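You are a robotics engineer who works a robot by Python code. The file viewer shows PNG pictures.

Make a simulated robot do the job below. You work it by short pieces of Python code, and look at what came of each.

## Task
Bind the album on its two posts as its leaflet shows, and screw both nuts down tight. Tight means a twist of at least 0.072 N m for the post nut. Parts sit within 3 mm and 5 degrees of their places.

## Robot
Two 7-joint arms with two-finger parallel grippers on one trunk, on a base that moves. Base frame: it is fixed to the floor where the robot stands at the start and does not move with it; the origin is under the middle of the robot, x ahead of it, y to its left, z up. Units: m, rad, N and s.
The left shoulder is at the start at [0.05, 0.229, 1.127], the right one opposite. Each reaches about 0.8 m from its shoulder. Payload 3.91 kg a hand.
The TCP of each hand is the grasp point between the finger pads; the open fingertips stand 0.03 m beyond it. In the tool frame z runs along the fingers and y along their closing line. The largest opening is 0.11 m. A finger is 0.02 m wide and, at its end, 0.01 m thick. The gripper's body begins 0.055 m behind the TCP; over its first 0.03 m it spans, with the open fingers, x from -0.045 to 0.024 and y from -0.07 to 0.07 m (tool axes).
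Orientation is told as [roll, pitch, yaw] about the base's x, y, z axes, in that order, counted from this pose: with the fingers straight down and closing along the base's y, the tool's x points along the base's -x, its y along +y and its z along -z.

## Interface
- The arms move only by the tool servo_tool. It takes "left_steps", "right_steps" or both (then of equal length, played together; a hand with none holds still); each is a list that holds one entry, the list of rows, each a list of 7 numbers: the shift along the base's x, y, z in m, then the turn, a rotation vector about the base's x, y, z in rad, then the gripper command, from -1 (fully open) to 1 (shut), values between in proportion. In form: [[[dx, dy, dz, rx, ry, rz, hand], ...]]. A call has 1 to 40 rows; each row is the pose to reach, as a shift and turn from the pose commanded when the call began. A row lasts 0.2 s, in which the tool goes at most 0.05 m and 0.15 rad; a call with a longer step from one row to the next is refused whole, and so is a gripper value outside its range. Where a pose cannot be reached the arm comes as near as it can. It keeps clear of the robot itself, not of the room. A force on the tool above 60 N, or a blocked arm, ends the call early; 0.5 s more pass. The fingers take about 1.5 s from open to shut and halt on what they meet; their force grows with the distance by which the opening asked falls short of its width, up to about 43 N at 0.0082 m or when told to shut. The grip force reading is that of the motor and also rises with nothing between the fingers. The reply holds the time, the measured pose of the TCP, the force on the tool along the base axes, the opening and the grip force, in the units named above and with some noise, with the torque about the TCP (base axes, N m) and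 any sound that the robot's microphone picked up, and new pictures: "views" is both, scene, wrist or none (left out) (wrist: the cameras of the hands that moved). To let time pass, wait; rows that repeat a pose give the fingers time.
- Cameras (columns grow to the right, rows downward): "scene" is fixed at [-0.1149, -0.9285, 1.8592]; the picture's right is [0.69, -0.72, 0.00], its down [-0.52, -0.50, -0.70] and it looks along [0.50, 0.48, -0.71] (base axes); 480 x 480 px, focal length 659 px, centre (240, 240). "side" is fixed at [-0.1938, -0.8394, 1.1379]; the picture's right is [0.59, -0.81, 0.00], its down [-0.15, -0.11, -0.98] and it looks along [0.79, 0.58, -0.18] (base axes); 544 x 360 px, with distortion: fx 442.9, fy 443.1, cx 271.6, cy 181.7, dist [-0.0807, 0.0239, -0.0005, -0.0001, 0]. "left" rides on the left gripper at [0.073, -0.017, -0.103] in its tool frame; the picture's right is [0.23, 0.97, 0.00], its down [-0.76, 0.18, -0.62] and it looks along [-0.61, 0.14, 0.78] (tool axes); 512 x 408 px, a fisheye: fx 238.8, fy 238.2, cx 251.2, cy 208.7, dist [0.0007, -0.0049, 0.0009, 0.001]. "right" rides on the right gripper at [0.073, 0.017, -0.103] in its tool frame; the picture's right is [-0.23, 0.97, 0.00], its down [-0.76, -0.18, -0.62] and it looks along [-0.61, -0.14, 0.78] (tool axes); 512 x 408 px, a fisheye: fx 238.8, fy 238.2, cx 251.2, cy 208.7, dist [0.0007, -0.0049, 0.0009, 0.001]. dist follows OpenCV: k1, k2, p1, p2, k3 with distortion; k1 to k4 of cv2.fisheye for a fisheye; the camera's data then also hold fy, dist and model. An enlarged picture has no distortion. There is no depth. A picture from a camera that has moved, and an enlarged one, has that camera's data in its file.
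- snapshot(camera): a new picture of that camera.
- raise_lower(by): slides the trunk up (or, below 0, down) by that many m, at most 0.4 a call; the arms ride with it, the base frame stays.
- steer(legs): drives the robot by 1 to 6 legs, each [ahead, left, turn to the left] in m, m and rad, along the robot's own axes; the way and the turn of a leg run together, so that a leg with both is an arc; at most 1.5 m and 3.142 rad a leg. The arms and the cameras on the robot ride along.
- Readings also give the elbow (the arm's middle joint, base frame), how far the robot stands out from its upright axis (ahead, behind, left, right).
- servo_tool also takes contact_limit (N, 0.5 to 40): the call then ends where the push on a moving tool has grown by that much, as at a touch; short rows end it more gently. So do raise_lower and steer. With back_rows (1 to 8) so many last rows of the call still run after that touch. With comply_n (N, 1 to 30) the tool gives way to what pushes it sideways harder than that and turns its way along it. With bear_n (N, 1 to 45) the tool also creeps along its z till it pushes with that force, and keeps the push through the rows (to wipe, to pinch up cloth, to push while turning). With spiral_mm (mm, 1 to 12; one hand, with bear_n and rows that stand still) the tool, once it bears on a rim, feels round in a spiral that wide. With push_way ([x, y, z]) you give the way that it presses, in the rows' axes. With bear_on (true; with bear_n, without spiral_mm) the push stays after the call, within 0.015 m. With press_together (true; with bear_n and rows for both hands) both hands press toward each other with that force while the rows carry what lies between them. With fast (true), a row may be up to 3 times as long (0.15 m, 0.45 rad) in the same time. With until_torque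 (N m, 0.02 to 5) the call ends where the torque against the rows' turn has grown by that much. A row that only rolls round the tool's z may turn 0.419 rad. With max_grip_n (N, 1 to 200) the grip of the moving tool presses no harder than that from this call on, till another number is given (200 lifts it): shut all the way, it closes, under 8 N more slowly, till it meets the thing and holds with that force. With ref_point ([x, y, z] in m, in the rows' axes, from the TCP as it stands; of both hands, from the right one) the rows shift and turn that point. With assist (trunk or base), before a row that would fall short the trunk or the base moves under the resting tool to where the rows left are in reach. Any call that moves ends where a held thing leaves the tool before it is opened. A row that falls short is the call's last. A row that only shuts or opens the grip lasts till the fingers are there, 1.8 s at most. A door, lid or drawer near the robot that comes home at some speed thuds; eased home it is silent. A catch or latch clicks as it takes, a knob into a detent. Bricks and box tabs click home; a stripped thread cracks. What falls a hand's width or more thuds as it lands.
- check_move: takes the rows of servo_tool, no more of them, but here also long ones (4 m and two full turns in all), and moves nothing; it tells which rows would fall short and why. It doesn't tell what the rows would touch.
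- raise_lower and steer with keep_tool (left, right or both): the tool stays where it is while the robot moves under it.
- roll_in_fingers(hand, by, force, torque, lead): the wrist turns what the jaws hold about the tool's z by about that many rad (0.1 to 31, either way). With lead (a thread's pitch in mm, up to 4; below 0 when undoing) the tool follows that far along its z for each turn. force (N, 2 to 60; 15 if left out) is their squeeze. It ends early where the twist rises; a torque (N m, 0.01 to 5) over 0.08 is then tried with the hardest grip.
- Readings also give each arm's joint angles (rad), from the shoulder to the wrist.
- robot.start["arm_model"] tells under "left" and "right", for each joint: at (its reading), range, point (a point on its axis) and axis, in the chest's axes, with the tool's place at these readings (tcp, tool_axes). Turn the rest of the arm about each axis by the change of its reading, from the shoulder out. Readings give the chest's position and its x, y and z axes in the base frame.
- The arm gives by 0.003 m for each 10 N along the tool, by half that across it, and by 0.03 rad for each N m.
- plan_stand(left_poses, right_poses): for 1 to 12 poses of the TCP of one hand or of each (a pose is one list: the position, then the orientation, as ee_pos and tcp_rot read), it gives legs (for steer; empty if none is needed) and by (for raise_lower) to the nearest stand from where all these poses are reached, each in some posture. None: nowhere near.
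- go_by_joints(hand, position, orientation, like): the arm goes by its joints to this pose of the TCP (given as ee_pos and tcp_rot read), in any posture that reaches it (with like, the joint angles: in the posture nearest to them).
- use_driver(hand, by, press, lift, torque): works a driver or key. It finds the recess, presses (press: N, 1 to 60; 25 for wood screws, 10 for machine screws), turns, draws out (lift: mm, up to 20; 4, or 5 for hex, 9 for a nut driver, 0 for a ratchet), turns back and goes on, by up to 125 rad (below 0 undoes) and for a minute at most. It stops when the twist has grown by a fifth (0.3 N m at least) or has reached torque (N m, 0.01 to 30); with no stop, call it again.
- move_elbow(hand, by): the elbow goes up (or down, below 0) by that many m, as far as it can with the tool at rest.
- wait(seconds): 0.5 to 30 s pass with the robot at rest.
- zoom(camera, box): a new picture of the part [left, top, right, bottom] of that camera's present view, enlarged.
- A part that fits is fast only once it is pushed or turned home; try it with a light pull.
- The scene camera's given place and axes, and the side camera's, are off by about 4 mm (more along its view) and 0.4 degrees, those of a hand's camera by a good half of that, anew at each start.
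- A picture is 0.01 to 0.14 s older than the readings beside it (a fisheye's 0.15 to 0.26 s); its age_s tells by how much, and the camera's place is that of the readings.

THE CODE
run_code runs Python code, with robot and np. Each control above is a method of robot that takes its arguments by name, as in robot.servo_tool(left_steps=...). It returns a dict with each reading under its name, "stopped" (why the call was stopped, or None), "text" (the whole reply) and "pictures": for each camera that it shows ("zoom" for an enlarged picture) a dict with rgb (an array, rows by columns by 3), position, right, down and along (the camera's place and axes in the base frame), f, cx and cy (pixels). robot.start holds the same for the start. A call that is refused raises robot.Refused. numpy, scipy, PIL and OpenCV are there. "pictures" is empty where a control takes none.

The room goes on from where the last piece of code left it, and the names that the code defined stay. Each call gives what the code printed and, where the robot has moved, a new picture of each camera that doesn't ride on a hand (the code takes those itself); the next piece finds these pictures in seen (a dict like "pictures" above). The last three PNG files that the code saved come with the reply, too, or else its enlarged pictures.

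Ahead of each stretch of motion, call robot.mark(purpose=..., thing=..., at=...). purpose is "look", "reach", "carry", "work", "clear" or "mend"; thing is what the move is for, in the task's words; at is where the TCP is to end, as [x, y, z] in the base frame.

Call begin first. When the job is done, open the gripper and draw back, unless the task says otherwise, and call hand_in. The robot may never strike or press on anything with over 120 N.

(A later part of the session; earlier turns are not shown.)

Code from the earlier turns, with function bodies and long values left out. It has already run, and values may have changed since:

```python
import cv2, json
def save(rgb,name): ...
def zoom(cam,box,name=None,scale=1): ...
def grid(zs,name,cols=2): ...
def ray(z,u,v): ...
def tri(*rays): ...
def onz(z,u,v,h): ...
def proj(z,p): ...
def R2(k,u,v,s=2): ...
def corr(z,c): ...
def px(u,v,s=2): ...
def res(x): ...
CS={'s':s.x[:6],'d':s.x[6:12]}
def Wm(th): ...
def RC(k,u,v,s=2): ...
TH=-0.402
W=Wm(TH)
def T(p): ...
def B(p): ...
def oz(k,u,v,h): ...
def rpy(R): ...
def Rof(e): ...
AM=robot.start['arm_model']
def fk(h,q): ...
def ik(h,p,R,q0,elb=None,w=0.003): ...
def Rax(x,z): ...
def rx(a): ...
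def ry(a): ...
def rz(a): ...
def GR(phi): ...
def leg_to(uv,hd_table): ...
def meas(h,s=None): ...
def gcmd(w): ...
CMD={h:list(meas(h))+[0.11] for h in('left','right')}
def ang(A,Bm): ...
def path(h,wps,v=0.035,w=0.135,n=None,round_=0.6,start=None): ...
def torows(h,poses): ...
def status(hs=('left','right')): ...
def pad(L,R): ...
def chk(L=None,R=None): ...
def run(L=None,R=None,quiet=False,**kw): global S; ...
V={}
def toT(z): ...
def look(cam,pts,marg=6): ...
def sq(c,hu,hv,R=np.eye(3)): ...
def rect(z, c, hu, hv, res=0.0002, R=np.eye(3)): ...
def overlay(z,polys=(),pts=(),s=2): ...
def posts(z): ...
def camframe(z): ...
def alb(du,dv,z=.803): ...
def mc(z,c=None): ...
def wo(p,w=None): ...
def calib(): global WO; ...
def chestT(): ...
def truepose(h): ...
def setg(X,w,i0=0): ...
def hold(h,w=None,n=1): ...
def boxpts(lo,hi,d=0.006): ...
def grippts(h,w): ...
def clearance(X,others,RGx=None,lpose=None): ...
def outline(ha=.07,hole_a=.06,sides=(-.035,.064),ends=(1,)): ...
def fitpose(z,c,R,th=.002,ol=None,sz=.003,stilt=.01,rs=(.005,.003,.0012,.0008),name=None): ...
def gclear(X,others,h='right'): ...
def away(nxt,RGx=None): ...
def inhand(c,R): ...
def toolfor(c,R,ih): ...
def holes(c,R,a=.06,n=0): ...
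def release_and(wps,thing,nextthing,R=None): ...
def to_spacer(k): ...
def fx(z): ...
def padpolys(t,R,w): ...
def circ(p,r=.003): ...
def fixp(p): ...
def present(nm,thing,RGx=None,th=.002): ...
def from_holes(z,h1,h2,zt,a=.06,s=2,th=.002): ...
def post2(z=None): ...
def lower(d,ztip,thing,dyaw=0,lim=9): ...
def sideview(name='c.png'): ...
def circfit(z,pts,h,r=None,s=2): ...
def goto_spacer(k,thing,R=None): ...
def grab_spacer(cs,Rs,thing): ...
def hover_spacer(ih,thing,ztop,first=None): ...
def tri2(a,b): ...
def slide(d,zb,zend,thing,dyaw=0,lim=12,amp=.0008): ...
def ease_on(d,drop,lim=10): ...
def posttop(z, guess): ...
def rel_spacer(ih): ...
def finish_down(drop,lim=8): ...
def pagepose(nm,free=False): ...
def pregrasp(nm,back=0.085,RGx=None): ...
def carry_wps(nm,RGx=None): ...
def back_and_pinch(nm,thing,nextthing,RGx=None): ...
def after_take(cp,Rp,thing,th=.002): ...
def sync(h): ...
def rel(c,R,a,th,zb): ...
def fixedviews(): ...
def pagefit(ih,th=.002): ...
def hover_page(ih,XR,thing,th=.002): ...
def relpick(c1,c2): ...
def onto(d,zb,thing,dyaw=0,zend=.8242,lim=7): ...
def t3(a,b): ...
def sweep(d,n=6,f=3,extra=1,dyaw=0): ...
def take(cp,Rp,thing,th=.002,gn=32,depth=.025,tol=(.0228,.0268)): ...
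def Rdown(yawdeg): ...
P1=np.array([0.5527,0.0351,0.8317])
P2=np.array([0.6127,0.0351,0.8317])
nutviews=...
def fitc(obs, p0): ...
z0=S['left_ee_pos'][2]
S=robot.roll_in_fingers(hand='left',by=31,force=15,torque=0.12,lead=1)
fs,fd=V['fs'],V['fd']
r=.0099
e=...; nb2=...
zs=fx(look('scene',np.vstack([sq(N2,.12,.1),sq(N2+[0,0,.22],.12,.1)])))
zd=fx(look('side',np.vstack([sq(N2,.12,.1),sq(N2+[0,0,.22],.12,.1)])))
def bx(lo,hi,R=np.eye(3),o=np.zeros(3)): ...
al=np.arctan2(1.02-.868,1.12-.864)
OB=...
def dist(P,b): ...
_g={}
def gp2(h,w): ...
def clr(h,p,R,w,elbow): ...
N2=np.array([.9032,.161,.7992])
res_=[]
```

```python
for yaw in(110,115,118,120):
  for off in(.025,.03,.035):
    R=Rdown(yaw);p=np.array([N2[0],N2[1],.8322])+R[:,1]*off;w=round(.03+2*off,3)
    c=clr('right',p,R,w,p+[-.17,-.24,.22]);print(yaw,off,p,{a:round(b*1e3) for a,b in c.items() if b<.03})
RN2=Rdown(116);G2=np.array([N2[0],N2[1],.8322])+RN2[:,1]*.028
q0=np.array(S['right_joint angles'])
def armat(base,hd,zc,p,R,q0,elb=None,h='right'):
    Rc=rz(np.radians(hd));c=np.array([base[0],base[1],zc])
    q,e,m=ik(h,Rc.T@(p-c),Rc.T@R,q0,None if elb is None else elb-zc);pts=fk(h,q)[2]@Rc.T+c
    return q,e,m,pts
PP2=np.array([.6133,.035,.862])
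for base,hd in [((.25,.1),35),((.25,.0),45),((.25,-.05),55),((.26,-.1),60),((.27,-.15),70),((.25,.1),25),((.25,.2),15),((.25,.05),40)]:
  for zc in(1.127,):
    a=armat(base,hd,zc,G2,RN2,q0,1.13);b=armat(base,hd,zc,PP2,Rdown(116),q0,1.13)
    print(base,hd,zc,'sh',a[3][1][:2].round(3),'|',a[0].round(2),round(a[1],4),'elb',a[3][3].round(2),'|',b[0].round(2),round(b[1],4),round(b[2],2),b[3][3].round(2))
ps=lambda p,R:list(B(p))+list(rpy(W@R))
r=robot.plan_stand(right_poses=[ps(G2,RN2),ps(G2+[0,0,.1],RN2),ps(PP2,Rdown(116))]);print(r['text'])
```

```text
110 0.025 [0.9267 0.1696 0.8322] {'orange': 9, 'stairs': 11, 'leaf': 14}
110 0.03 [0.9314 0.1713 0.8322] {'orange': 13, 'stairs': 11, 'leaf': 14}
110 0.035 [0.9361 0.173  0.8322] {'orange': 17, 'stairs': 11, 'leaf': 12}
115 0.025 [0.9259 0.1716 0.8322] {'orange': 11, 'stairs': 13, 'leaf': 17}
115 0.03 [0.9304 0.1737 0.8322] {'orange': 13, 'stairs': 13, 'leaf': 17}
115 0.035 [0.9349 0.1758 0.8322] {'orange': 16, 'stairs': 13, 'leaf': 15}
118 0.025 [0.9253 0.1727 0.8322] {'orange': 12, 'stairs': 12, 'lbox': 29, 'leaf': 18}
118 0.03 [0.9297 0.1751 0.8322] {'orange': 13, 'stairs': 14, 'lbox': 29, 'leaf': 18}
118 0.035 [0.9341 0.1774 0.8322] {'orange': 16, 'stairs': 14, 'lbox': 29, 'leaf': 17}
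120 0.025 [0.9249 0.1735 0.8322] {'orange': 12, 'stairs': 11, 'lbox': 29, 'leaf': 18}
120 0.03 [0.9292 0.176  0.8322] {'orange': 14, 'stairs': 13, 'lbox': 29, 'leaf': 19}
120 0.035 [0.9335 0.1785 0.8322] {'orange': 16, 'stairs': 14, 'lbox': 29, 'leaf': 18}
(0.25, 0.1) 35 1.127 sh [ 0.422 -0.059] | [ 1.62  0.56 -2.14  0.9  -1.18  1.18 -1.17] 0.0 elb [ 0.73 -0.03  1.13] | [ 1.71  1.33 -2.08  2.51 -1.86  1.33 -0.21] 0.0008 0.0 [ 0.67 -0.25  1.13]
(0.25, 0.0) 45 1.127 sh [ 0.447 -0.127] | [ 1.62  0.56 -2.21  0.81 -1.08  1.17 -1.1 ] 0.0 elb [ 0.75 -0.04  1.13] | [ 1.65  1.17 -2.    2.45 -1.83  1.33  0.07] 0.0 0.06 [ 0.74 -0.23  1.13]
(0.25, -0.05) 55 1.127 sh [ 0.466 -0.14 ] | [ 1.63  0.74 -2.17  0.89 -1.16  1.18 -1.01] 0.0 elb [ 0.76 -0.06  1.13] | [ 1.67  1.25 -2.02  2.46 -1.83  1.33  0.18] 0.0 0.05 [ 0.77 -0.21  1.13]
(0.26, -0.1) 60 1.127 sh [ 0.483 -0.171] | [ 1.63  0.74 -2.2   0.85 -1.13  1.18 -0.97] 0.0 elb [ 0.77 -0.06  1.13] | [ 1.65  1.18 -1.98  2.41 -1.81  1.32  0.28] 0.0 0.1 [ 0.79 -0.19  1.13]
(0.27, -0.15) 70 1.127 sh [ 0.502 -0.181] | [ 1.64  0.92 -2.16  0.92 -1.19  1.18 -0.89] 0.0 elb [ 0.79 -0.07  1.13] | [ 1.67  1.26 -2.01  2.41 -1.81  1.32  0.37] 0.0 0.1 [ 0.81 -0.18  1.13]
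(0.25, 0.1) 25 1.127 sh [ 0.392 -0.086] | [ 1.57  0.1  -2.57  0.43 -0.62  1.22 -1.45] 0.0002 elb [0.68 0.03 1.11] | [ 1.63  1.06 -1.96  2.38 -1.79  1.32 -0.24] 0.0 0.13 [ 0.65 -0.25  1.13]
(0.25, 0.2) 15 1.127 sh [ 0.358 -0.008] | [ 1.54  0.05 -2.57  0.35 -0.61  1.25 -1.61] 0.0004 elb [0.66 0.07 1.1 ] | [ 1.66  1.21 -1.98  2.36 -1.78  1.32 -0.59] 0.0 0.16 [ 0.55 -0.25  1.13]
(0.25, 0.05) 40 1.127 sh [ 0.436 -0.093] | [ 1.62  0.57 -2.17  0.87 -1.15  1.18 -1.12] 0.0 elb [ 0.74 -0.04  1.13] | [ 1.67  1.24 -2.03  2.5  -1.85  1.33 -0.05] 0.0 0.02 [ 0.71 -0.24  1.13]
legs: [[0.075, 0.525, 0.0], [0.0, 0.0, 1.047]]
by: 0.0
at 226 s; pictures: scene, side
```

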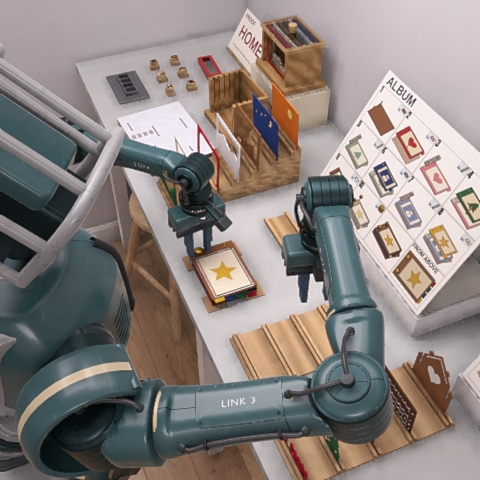

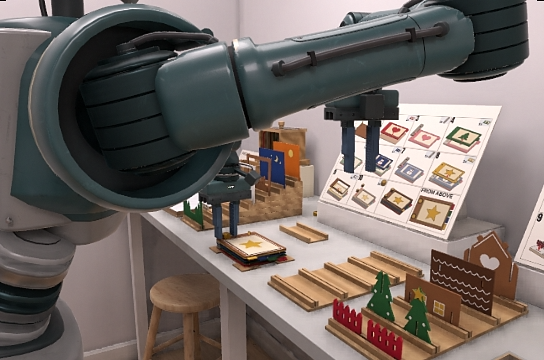

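```python
a=robot.snapshot(camera='left')['pictures']['left'];b=robot.snapshot(camera='right')['pictures']['right']
save(cv2.resize(a['rgb'],None,fx=2,fy=2),'a.png');save(cv2.resize(b['rgb'],None,fx=2,fy=2),'b.png')
im=np.hstack([cv2.resize(robot.start['pictures']['scene']['rgb'],(720,720)),cv2.resize(robot.start['pictures']['side']['rgb'],None,fx=2,fy=2)]);save(im,'c.png')
print(robot.start['stands out'],robot.start['left_ee_pos'],robot.start['left_elbow'])
print({k:(v.get('cam'),v['rgb'].shape) for k,v in V.items() if isinstance(v,dict) and 'rgb' in v})
```

```text
[0.411, 0.295, 0.304, 0.55] [0.3502, -0.0386, 1.1278] [0.3461, 0.2473, 1.227]
{'l0': ('left', (512, 512, 3)), 'l0r': ('left', (512, 512, 3)), 'l1': ('left', (512, 512, 3)), 'r0': ('right', (512, 512, 3)), 'fleft': ('left', (512, 512, 3)), 'fright': ('right', (512, 512, 3)), 'r0b': ('right', (512, 512, 3)), 'h1': ('left', (512, 512, 3)), 'h1s': ('scene', (480, 480, 3)), 'h1r': ('right', (512, 512, 3)), 'v1': ('left', (512, 512, 3)), 'v1a': ('left', (512, 512, 3)), 'v1b': ('left', (512, 512, 3)), 'sp3': ('left', (512, 512, 3)), 'xside': ('side', (358, 544, 3)), 'xscene': ('scene', (480, 480, 3)), 'sp3b': ('left', (512, 512, 3)), 'l2': ('left', (512, 512, 3)), 'l3': ('left', (512, 512, 3)), 'r2': ('right', (512, 512, 3)), 'hs': ('left', (512, 512, 3)), 'hsa': ('left', (512, 512, 3)), 'hsb': ('left', (512, 512, 3)), 'ja': ('left', (512, 512, 3)), 'jb': ('left', (512, 512, 3)), 'pa': ('left', (512, 512, 3)), 'pb': ('left', (512, 512, 3)), 'ka': ('left', (512, 512, 3)), 'kb': ('left', (512, 512, 3)), 'sp': ('left', (512, 512, 3)), 'gap_s': ('scene', (480, 480, 3)), 'fs': ('scene', (480, 480, 3)), 'fd': ('side', (358, 544, 3)), 'pf': ('left', (512, 512, 3)), 'ra': ('left', (512, 512, 3)), 'rb': ('left', (512, 512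, 3)), 'n2a': ('left', (512, 512, 3)), 'snapL': (None, (408, 512, 3)), 'posts_s': ('scene', (480, 480, 3)), 'posts_d': ('side', (358, 544, 3)), 'n1a': ('left', (512, 512, 3)), 'n1': ('left', (512, 512, 3)), 'h': ('left', (512, 512, 3)), 'h2': ('left', (512, 512, 3))}
at 226 s; pictures: a.png, b.png, c.png
```

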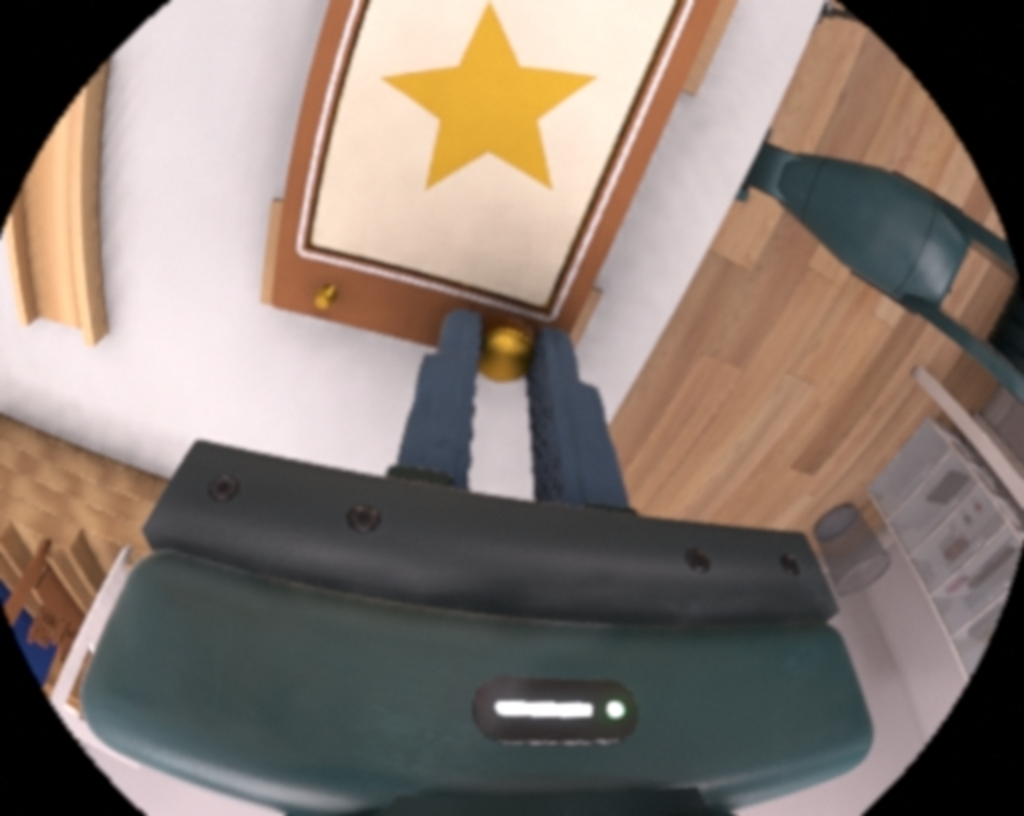

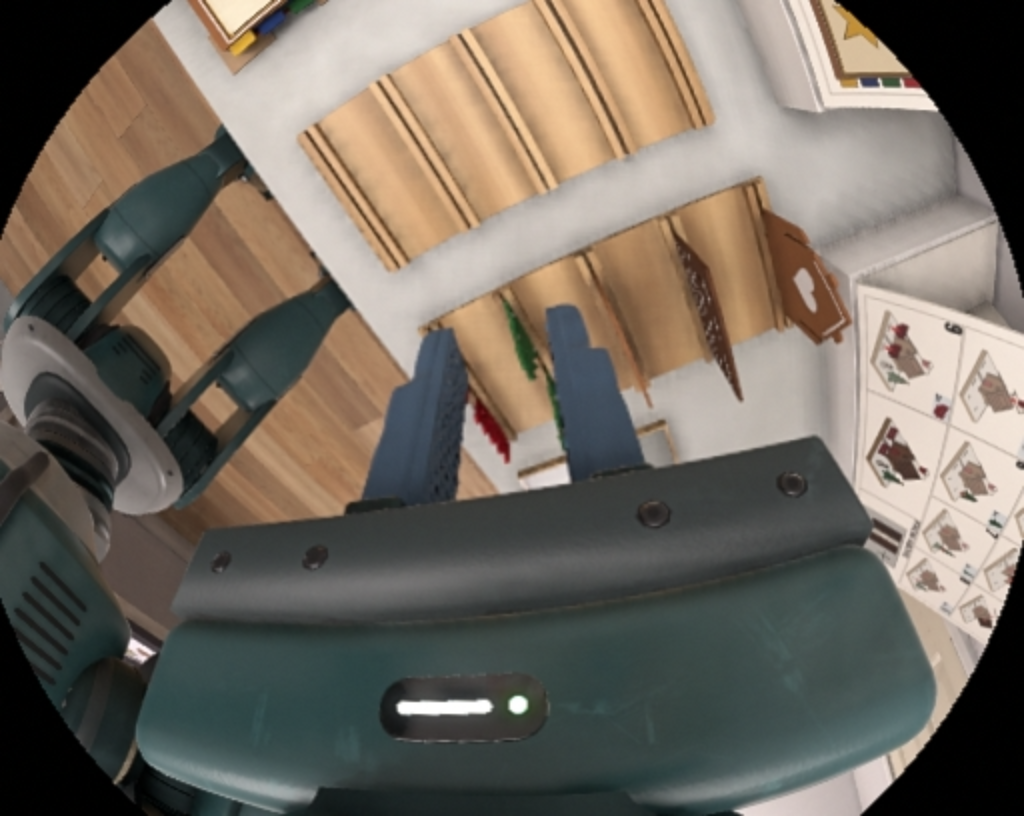

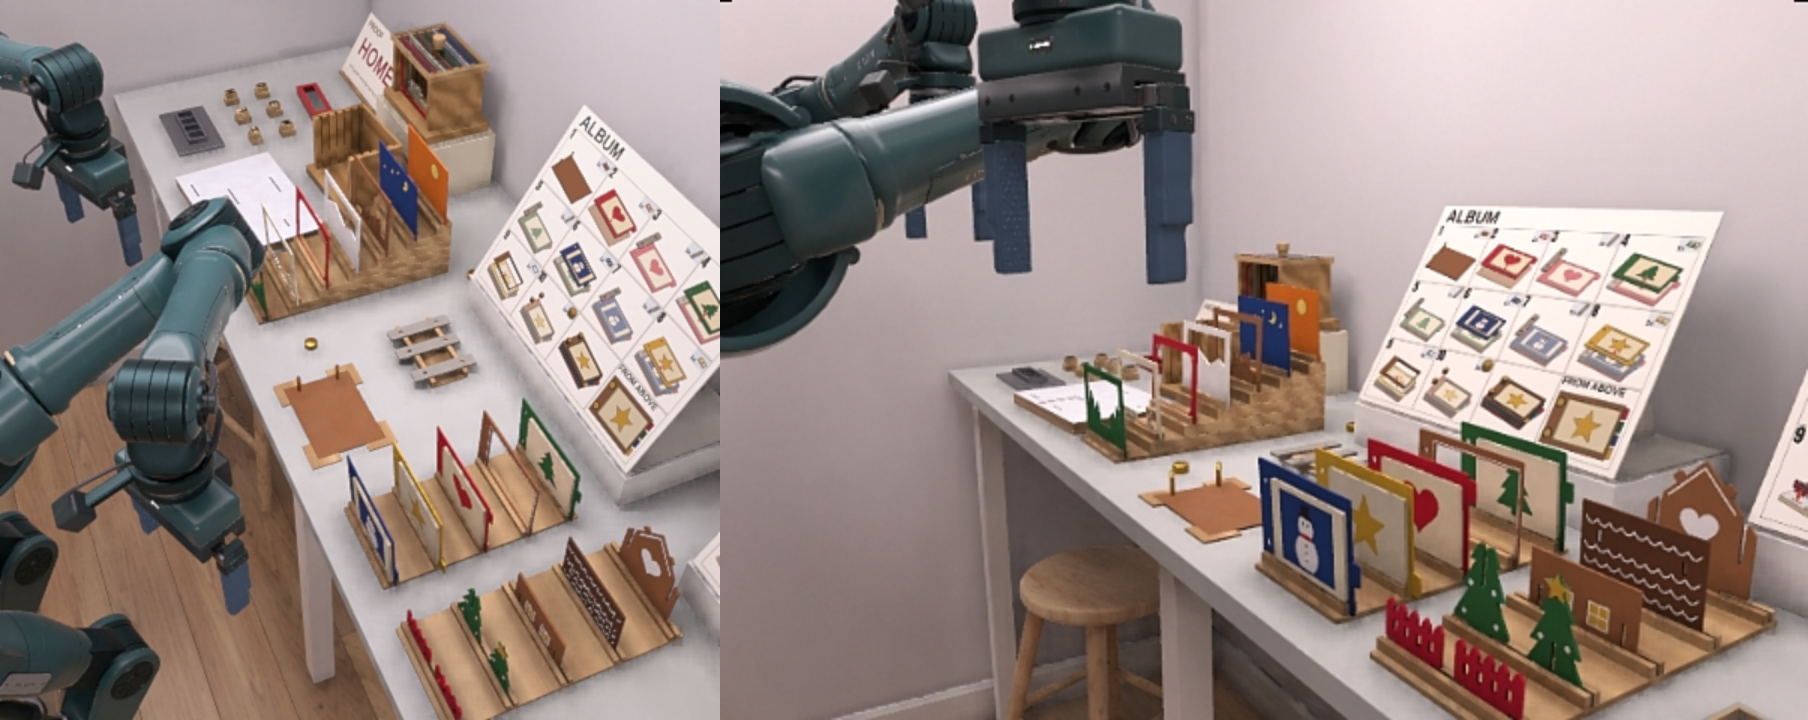

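```python
def fray(z,u,v):
    x,y=(u-251.2)/238.8,(v-208.7)/238.2;th=np.hypot(x,y)
    d=np.array(z['along'])*np.cos(th)+np.sin(th)/th*(x*np.array(z['right'])+y*np.array(z['down']));return np.array(z['position']),d
x_,y_,h_=S['robot x, y, heading'];loc=lambda r:(rz(h_).T@(r[0]-[x_,y_,0]),rz(h_).T@r[1])
s0=corr(robot.start['pictures']['scene'],CS['s']);s0={k:(np.array(v) if isinstance(v,list) else v) for k,v in s0.items()}
print('right knee hub',tri(ray(s0,132/1.5,672/1.5),loc(fray(b,268/2,405/2))))
print('left knee inner hub',tri(ray(s0,33/1.5,572/1.5),loc(fray(b,138/2,265/2))))
for zz in(.35,.4,.45): print(onz(s0,160/1.5,655/1.5,zz))
for zz in(.7,.75,.8):
    o,d=loc(fray(b,170/2,507/2));print('pelvis',o+d*(zz-o[2])/d[2])
for q in((880,497),(860,590)):
    o,d=fray(a,q[0]/2,q[1]/2);print('shelf/bin',T(o-d*o[2]/d[2]))
print('leg foot',T(onz(s0,315/1.5,683/1.5,0)),T(onz(s0,305/1.5,663/1.5,0)))
zz=robot.zoom(camera='right',box=[0,60,200,280])['pictures']['zoom'];save(cv2.resize(zz['rgb'],None,fx=2,fy=2),'a.png')
```

```text
right knee hub (array([ 0.08  , -0.2253,  0.6676]), array([0.0734, 0.0734]))
left knee inner hub (array([0.0909, 0.0144, 0.6777]), array([0.0811, 0.0811]))
[ 0.2289 -0.1331  0.35  ]
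[ 0.2176 -0.1595  0.4   ]
[ 0.2062 -0.1859  0.45  ]
pelvis [-0.322  -0.2063  0.7   ]
pelvis [-0.2331 -0.1868  0.75  ]
pelvis [-0.1443 -0.1673  0.8   ]
shelf/bin [-1.2812  0.5787  0.    ]
shelf/bin [-1.9781  1.2044 -0.    ]
leg foot [ 0.5333 -0.0117  0.    ] [0.5301 0.0364 0.    ]
at 226 s; pictures: a.png
```

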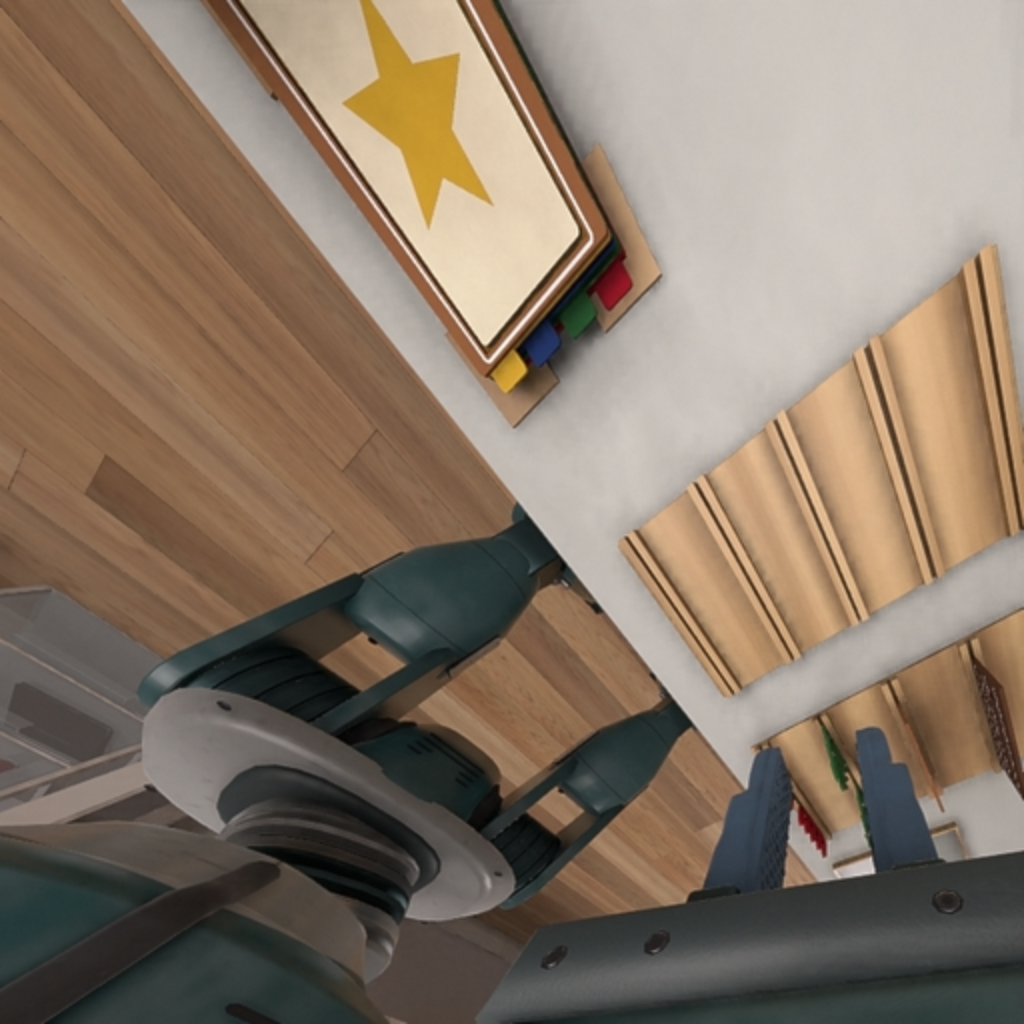

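```python
p0,R0=CMD['left'][0].copy(),CMD['left'][1].copy()
tg=np.array([.485,.04,.97])
X=path('left',[(p0+[0,0,.035],R0,.036,.6),(tg,R0,.036)],v=.032)
if 'every row' in chk(X):
    robot.mark(purpose='clear',thing='post nut',at=list(B(tg)))
    run(X)
    if not S['stopped']:
        lg=leg_to((.24,-.07),np.radians(60));print(lg)
        robot.mark(purpose='reach',thing='second post nut',at=list(B(G2)))
        S=robot.steer(legs=[lg]);sync('left');sync('right');status()
        x_,y_,h_=S['robot x, y, heading'];print(T([x_,y_,0]),np.degrees(h_-TH),T(S['right_elbow']))
        b=robot.snapshot(camera='right')['pictures']['right'];save(cv2.resize(b['rgb'],None,fx=2,fy=2),'a.png')
```

```text
check: 8 every row is in reach
left p [0.4829 0.0394 0.9697] dp mm [-2.1 -0.6 -0.3] dR [ 0.    -0.     0.002] F [-0.3 -0.3 -0.6] M [-0.01 -0.03  0.  ] w 0.0357 0.0 q [1.03, 1.201, -0.838, 2.395, -1.525, 1.855, -0.382]
right p [ 0.64   -0.309   1.0489] dp mm [ 0.   1.  -1.1] dR [-0.004 -0.003 -0.001] F [-0.6 -0.7 -0.1] M [0.01 0.   0.  ] w 0.0279 0.1 q [1.845, 0.522, -1.566, 1.714, -1.318, 1.677, -0.051]
t 228.4 stopped None chest [0.0854, -0.2917, 1.1265] ["left joints allow a turn about the tool's z of: [2.618, -3.316]"]
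[0.13172697381243847, 0.12207486365486349, 0.9971975511965976]
left p [0.2778 0.286  0.9702] dp mm [-0.3  0.2  0.4] dR [-0.001  0.001  0.   ] F [ 0.2 -0.3 -0.3] M [ 0.01 -0.01 -0.03] w 0.0357 0.0 q [1.031, 1.199, -0.838, 2.393, -1.525, 1.857, -0.384]
right p [0.6264 0.1334 1.0489] dp mm [-0.2 -0.1  0.1] dR [-0.001 -0.    -0.   ] F [-0.6  0.4 -0.1] M [-0.03  0.02  0.02] w 0.0279 0.0 q [1.845, 0.522, -1.566, 1.714, -1.318, 1.677, -0.051]
t 235.2 stopped stopped in leg 1: the robot was blocked (the scanner: something stands in the base's way); the commanded pose is now the measured one chest [0.1833, -0.1994, 1.1279] ['stops so far: 1', "stopped in leg 1: the robot was blocked (the scanner: something stands in the base's way); the commanded pose is now the measured one"]
[ 0.2484 -0.1123  0.    ] 45.09177847679579 [ 0.7296 -0.1455  1.2038]
at 235 s; pictures: scene, side, a.png
```

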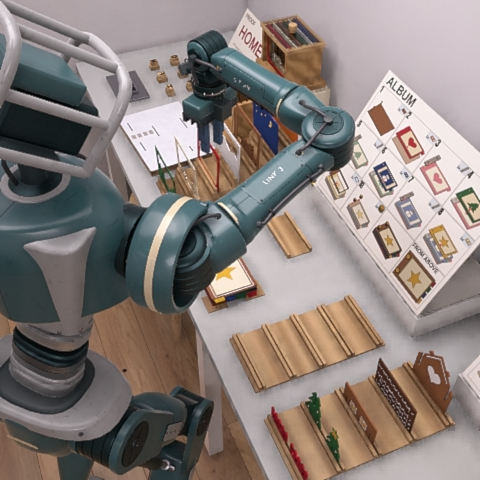

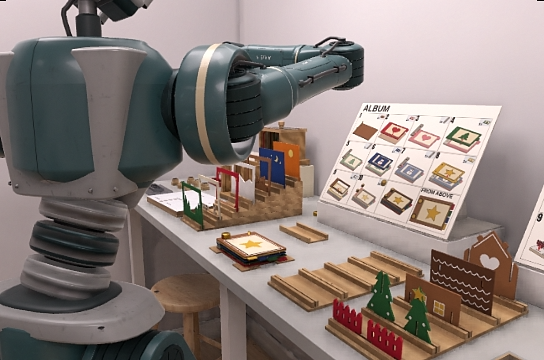

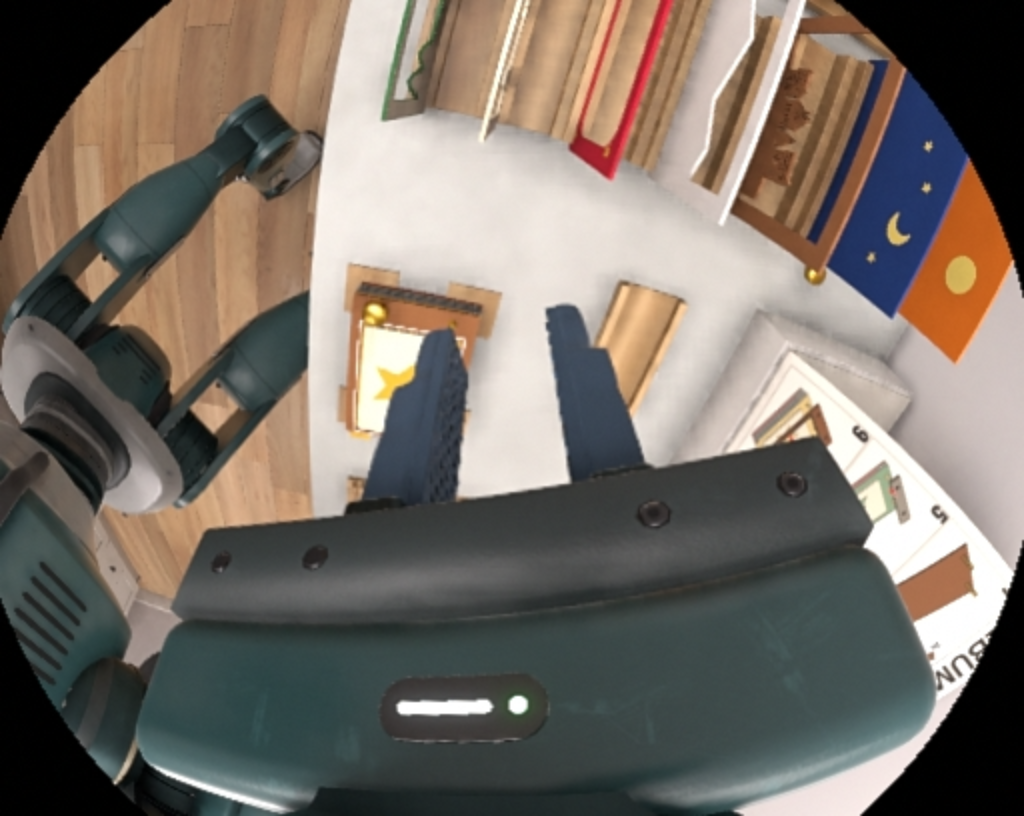

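```python
print(S['text'][-700:])
zk=corr(robot.zoom(camera='scene',box=[110,340,250,480])['pictures']['zoom'],CS['s']);zk={k:(np.array(v) if isinstance(v,list) else v) for k,v in zk.items()}
save(overlay(zk),'a.png')
save(cv2.resize(robot.start['pictures']['scene']['rgb'][340:480,0:140],None,fx=7,fy=7,interpolation=cv2.INTER_CUBIC),'b.png')
zr=robot.zoom(camera='right',box=[90,30,180,120])['pictures']['zoom'];zr={k:(np.array(v) if isinstance(v,list) else v) for k,v in zr.items()};save(overlay(zr),'c.png')
```

```text
_pos: [0.6287, -0.1223, 1.0489]
right_tcp_rot: [0.003, -0.002, -1.501]
right_ft_force: [-0.4, 0.6, -0.1]
right_wrist_torque: [-0.02, 0.03, 0.02]
right_grip_width: 0.0279
right_grip_force: 0.0
right_joint angles: [1.845, 0.522, -1.566, 1.714, -1.318, 1.677, -0.051]
right_elbow: [0.6145, -0.4194, 1.2038]
trunk travel left (down, up): [-0.347, 0.156]
robot x, y, heading: [0.1847, -0.2005, 0.385]
stands out: [0.505, 0.295, 0.58, 0.424]
chest position: [0.1833, -0.1994, 1.1279]
chest axes: [[0.927, 0.375, 0.0], [-0.375, 0.927, 0.0], [0.0, 0.0, 1.0]]
stops so far: 1
stopped in leg 1: the robot was blocked (the scanner: something stands in the base's way); the commanded pose is now the measured one
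at 235 s; pictures: a.png, b.png, c.png
```

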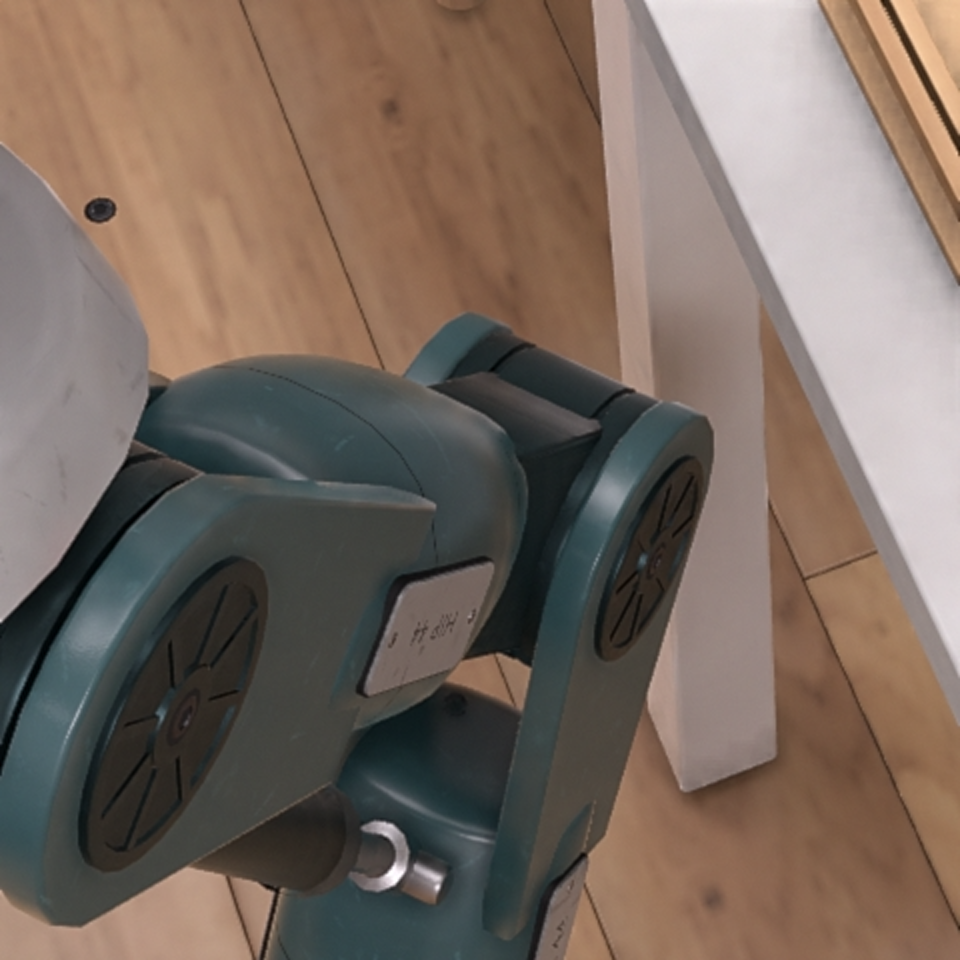

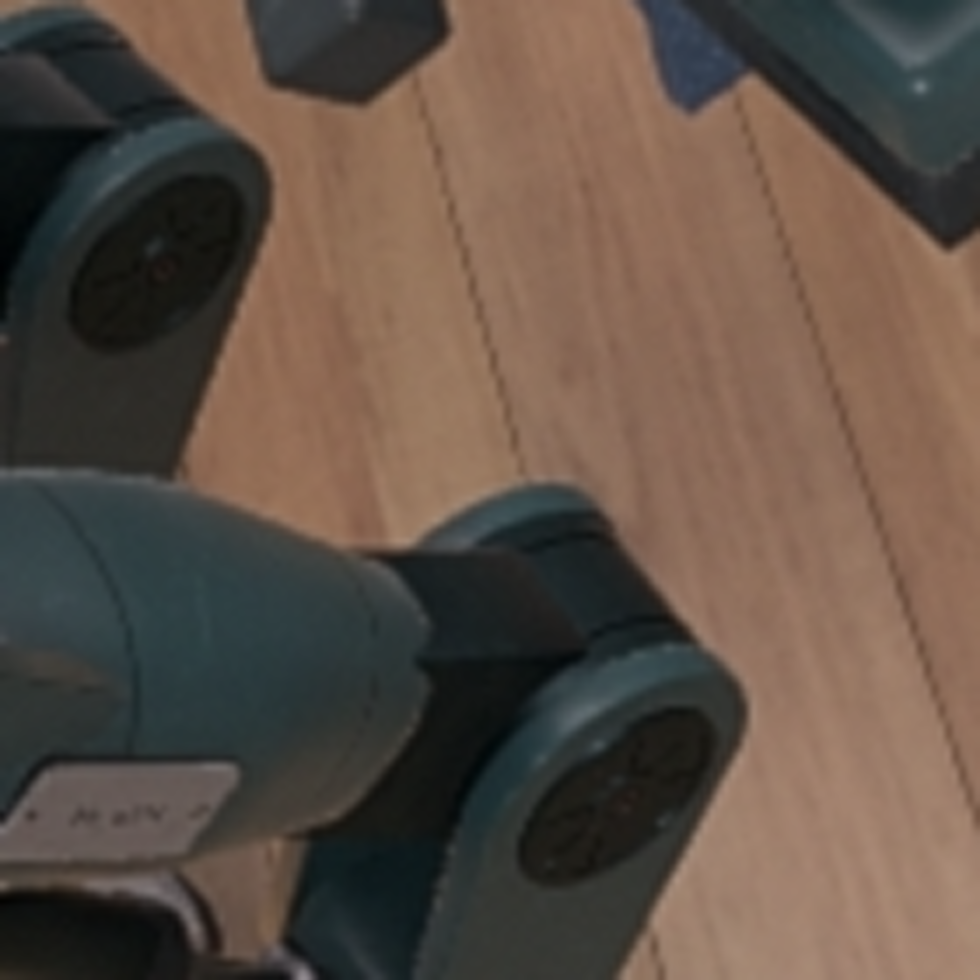

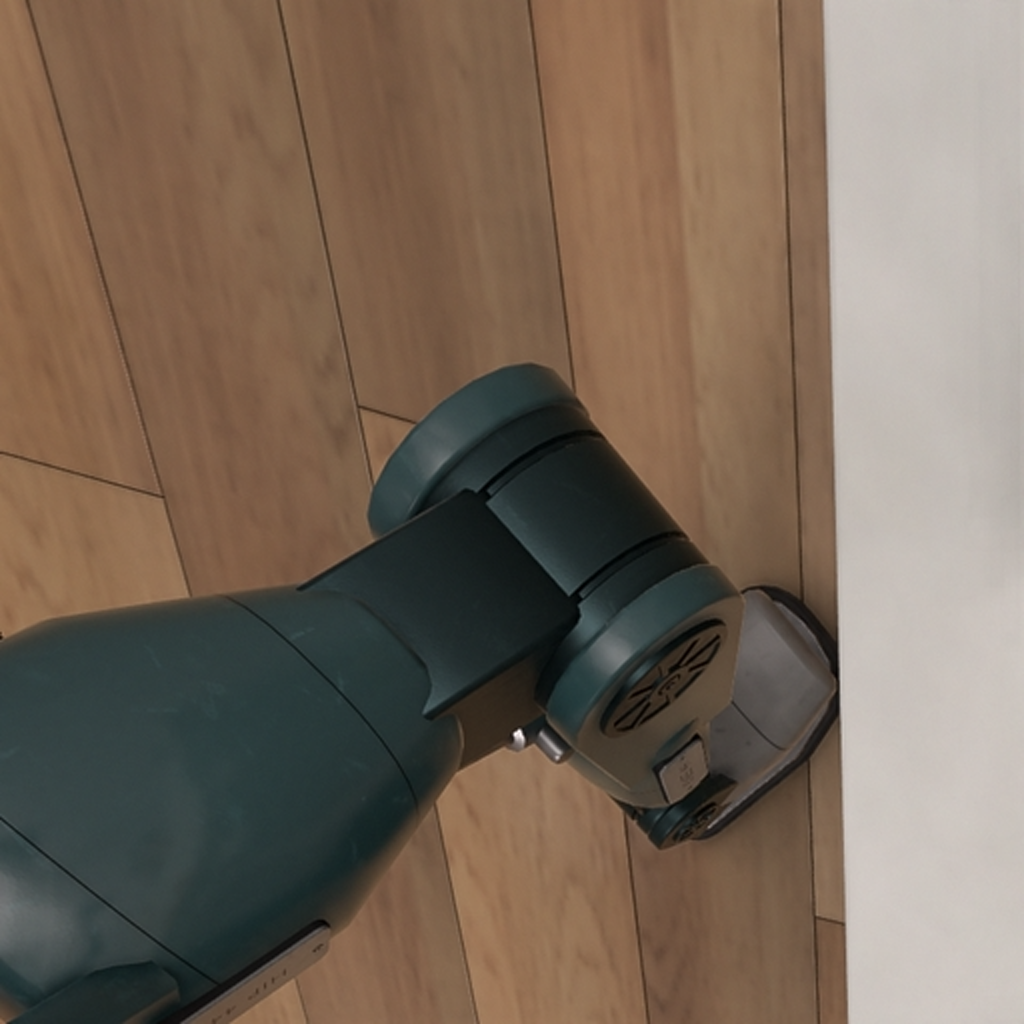

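```python
x_,y_,h_=S['robot x, y, heading']
k1=tri(ray(s0,625/7-.5,340+800/7-.5),loc(ray(zk,*px(655,565))));print(k1)
k2=tri(ray(s0,162/7-.5,340+270/7-.5),loc(ray(zr,*px(668,688))));print(k2)
k3=tri(ray(s0,748/7-.5,340+715/7-.5),loc(ray(zk,*px(714,445))));print(k3)
l2t=lambda p:T(rz(h_)@p+[x_,y_,0]);print(l2t(k3[0]),l2t(k1[0]+[.06,0,0]))
for q in((682,792),(777,757),(648,710)): print(T(onz(zk,*px(*q),0)))
for q in((835,650),(770,588)):
    o,d=loc(ray(zr,*px(*q)));print('toe',o-d*o[2]/d[2])
for c in((.53,-.012),(.53,.036),(.578,-.012)): print('leg local',rz(h_).T@(B([c[0],c[1],0])-[x_,y_,0]))
r=robot.plan_stand(right_poses=[ps(G2,RN2),ps(G2+[0,0,.15],RN2)]);print(r['text'])
```

```text
(array([ 0.1519, -0.1873,  0.4396]), array([0.0026, 0.0026]))
(array([0.159 , 0.0896, 0.4506]), array([0.0006, 0.0006]))
(array([ 0.2004, -0.1896,  0.4393]), array([0.0001, 0.0001]))
[ 0.5242 -0.1041  0.4393] [ 0.5307 -0.0944  0.4396]
[ 0.5315 -0.0113  0.    ]
[ 0.5757 -0.0123  0.    ]
[0.5314 0.0306 0.    ]
toe [0.0764 0.1185 0.    ]
toe [0.0644 0.1681 0.    ]
leg local [ 0.2698 -0.1286  0.    ]
leg local [ 0.3038 -0.0948  0.    ]
leg local [ 0.3037 -0.1626  0.    ]
legs: [[0.225, 0.225, 0.0], [0.0, 0.0, 0.262]]
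by: 0.0
at 235 s; pictures: scene, side
```

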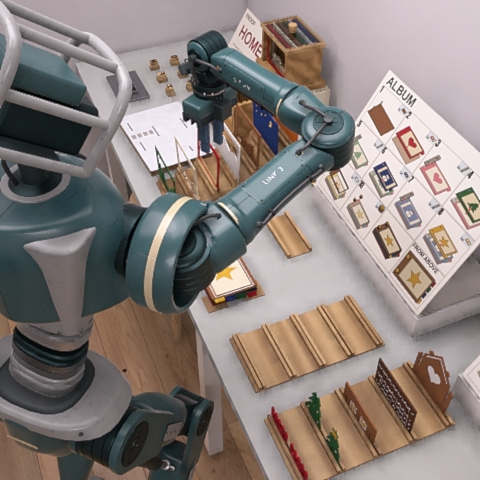

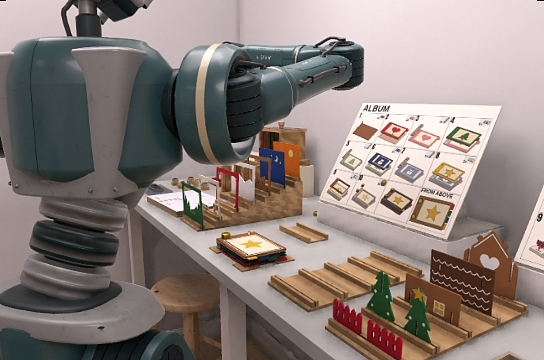

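```python
cp_,Rc=chestT();sh=cp_+Rc@[.05,-.229,0];print(sh,np.linalg.norm((G2-sh)[:2]))
for az in(0,10):
  for d in(.52,.55,.57,.59):
    a=np.radians(az);p=np.array([sh[0]+d*np.cos(a),sh[1]+d*np.sin(a),.8322]);R=Rdown(116-(30-az))
    print(az,d,end=' ');chk(None,[(p+[0,0,.19],R,.03),(p+[0,0,.1],R,.03),(p,R,.03)])
chk(None,[(G2+[0,0,.19],RN2,.03),(G2+[0,0,.1],RN2,.03),(G2,RN2,.03)])
for d in(.45,.48,.5,.53,.56):
    p=np.array([sh[0]+d,sh[1],.8322]);print(d,robot.plan_stand(right_poses=[ps(p,Rdown(86))])['text'])
```

```text
[ 0.4441 -0.2382  1.1279] 0.6354360939073727
0 0.52 check: 3 every row is in reach
0 0.55 check: 3 every row is in reach
0 0.57 check: 3 every row is in reach
0 0.59 check: 3 every row is in reach
10 0.52 check: 3 every row is in reach
10 0.55 check: 3 every row is in reach
10 0.57 check: 3 every row is in reach
10 0.59 check: 3 every row is in reach
check: 3 right hand would fall short: row 1, 2, 3 (row 1: the arm is stretched; short by 0.036 m and 0.0 rad; no clear posture reaches the last pose from here; it does with the base 0.1 m ahead and 0.0 to the left; it does with the tool turned by [0.035, -0.524, 0.0] rad about the base axes; with assist the robot looks for a place from which the rows are in reach)
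0.45 legs: []
by: 0.0
0.48 legs: []
by: 0.0
0.5 legs: []
by: -0.1
0.53 legs: [[-0.075, -0.15, 0.0], [0.0, 0.0, 0.262]]
by: -0.2
0.56 legs: [[-0.075, -0.15, 0.0], [0.0, 0.0, 0.524]]
by: -0.2
at 235 s; pictures: scene, side
```

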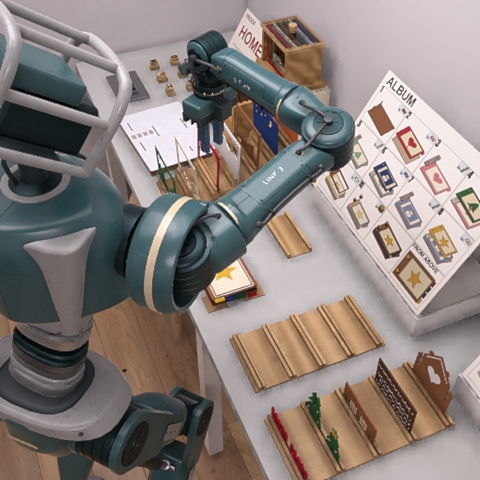

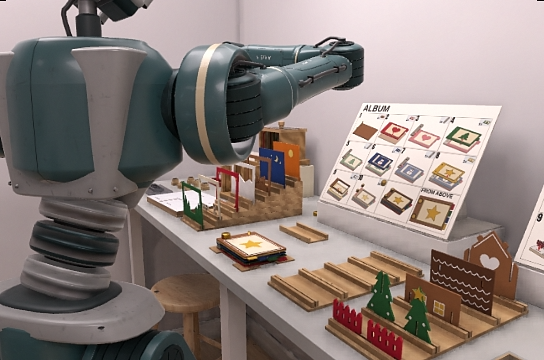

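```python
a=armat((.205,-.07),76,1.127,G2,RN2,q0,1.13);print(a[0].round(2),a[3][1],a[3][3],{k:round(v*1e3) for k,v in clr('right',G2,RN2,.086,a[3][3]).items()})
b=armat((.205,-.07),76,1.127,*CMD['right'][:2],q0,1.2);print(b[0].round(2),b[1],b[3][3])
b=armat((.205,-.07),76,1.25,PP2,Rdown(116),q0,1.2);print(b[0].round(2),b[1],b[3][3])
l1=[-.015,.072,0.0]
S0=S;xy=np.array([x_,y_,0])+rz(h_)@np.array([l1[0],l1[1],0])
S=dict(S);S['robot x, y, heading']=[xy[0],xy[1],h_];l2=leg_to((.203,-.068),np.radians(76));S=S0
print(l1,l2)
robot.mark(purpose='reach',thing='second post nut',at=list(B(G2)))
S=robot.steer(legs=[l1,l2],keep_tool='right');sync('left');sync('right');status()
x_,y_,h_=S['robot x, y, heading'];print(T([x_,y_,0]),np.degrees(h_-TH),T(S['right_elbow']))
cp_,Rc=chestT();sh=cp_+Rc@[.05,-.229,0];print(sh,np.linalg.norm((G2-sh)[:2]))
```

```text
[ 1.7   1.27 -2.21  0.96 -1.23  1.18 -1.08] [ 0.4393 -0.0769  1.127 ] [ 0.7479 -0.042   1.1295] {'orange': 12, 'blue': 58, 'brown': 103, 'others': 147, 'stairs': 13, 'lbox': 30, 'leaf': 16, 'wall': 80}
[ 2.96  1.5  -2.57  2.24 -1.27  1.83  0.01] 0.00028828145035501585 [ 0.744  -0.1297  1.1556]
[ 1.7   1.7  -2.57  2.3  -2.24  0.98  0.13] 3.6159868211872185e-05 [ 0.7329 -0.176   1.2297]
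[-0.015, 0.072, 0.0] [0.011607605547420873, -0.01223001185099583, 0.5394502315156905]
left p [0.0238 0.2867 0.971 ] dp mm [-0.1  0.1  1.3] dR [-0.001 -0.     0.001] F [-0.1  0.2 -0.2] M [ 0.01 -0.02 -0.01] w 0.0357 0.1 q [1.031, 1.199, -0.838, 2.393, -1.524, 1.857, -0.384]
right p [0.6269 0.1335 1.049 ] dp mm [-0.2 -0.1  0.1] dR [-0. -0. -0.] F [-0.2 -0.5 -0.8] M [-0.01  0.03 -0.01] w 0.0279 0.0 q [1.929, 1.536, -1.508, 2.229, -1.295, 1.894, 0.017]
t 241.7 stopped None chest [0.1594, -0.1449, 1.128] ['stops so far: 1']
[ 0.205  -0.0735  0.    ] 76.08879519337333 [ 0.7438 -0.1268  1.1395]
[ 0.4377 -0.0776  1.1279] 0.5510696045214433
at 242 s; pictures: scene, side, 578_zoom.png, 579_zoom.png
```

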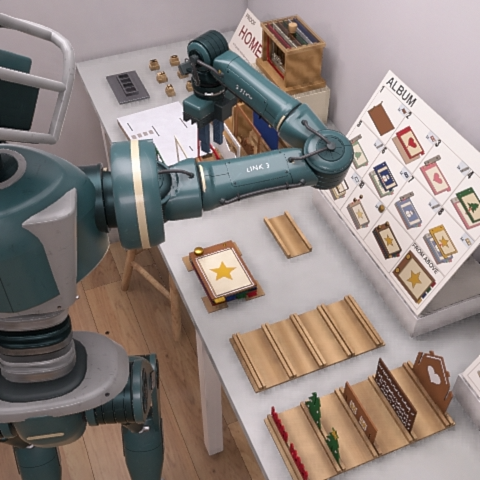

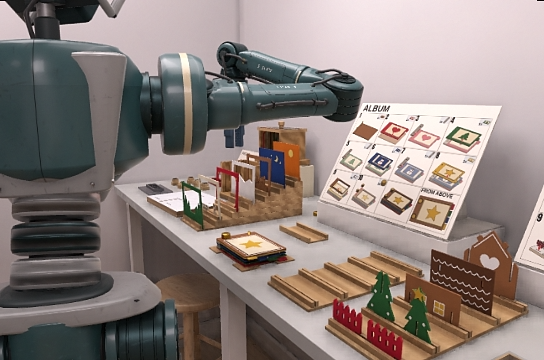

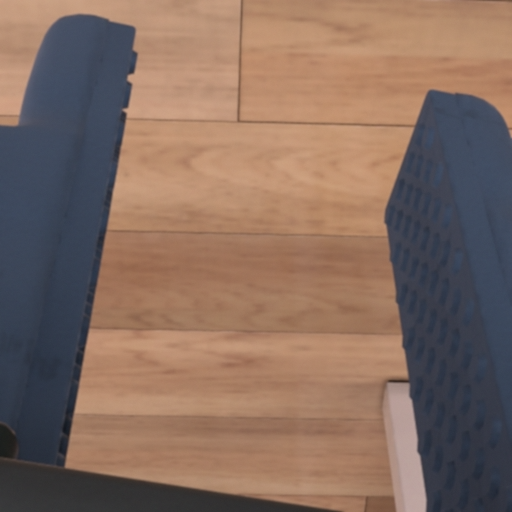

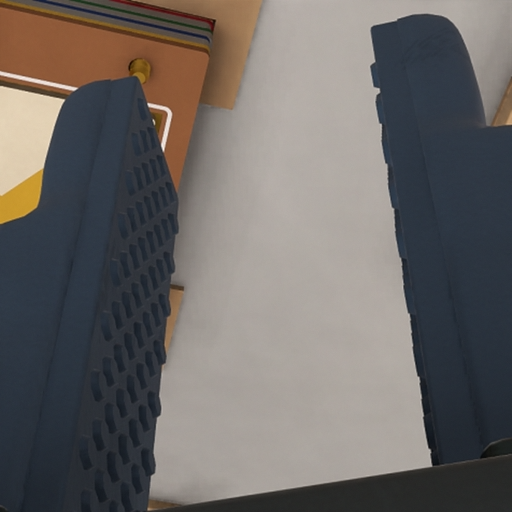

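```python
def boxedges(b):
    c,h,R,o=b;out=[]
    for ax in range(3):
        for s in(-1,1):
            i,j=[k for k in range(3) if k!=ax];P=[]
            for a_,b_ in((-1,-1),(1,-1),(1,1),(-1,1)):
                q=c.copy();q[ax]+=s*h[ax];q[i]+=a_*h[i];q[j]+=b_*h[j];P.append(R@q+o)
            out.append(np.array(P))
    return out
KP=[[.855,.179,1.008],[.805,.179,.992],[.8645,.107,.86],[.8645,.107,.7992],[.8715,.188,.7992],[.8715,.188,.903]]
z=mc(look('right',np.vstack([sq(P1,.02,.02),sq(P2,.02,.02)])));save(overlay(z,[circ(nb2+[0,0,.01],.01),circ([.6135,.0351,.8314],.002)]),'a.png')
z=mc(look('right',sq(N2,.05,.07)));save(overlay(z,[circ(N2+[0,0,.01],.01)],KP),'b.png')
z=mc(look('right',np.array(KP+[N2]),12));save(overlay(z,[circ(N2+[0,0,.01],.01)],KP),'c.png')
```

```text
at 242 s; pictures: a.png, b.png, c.png
```

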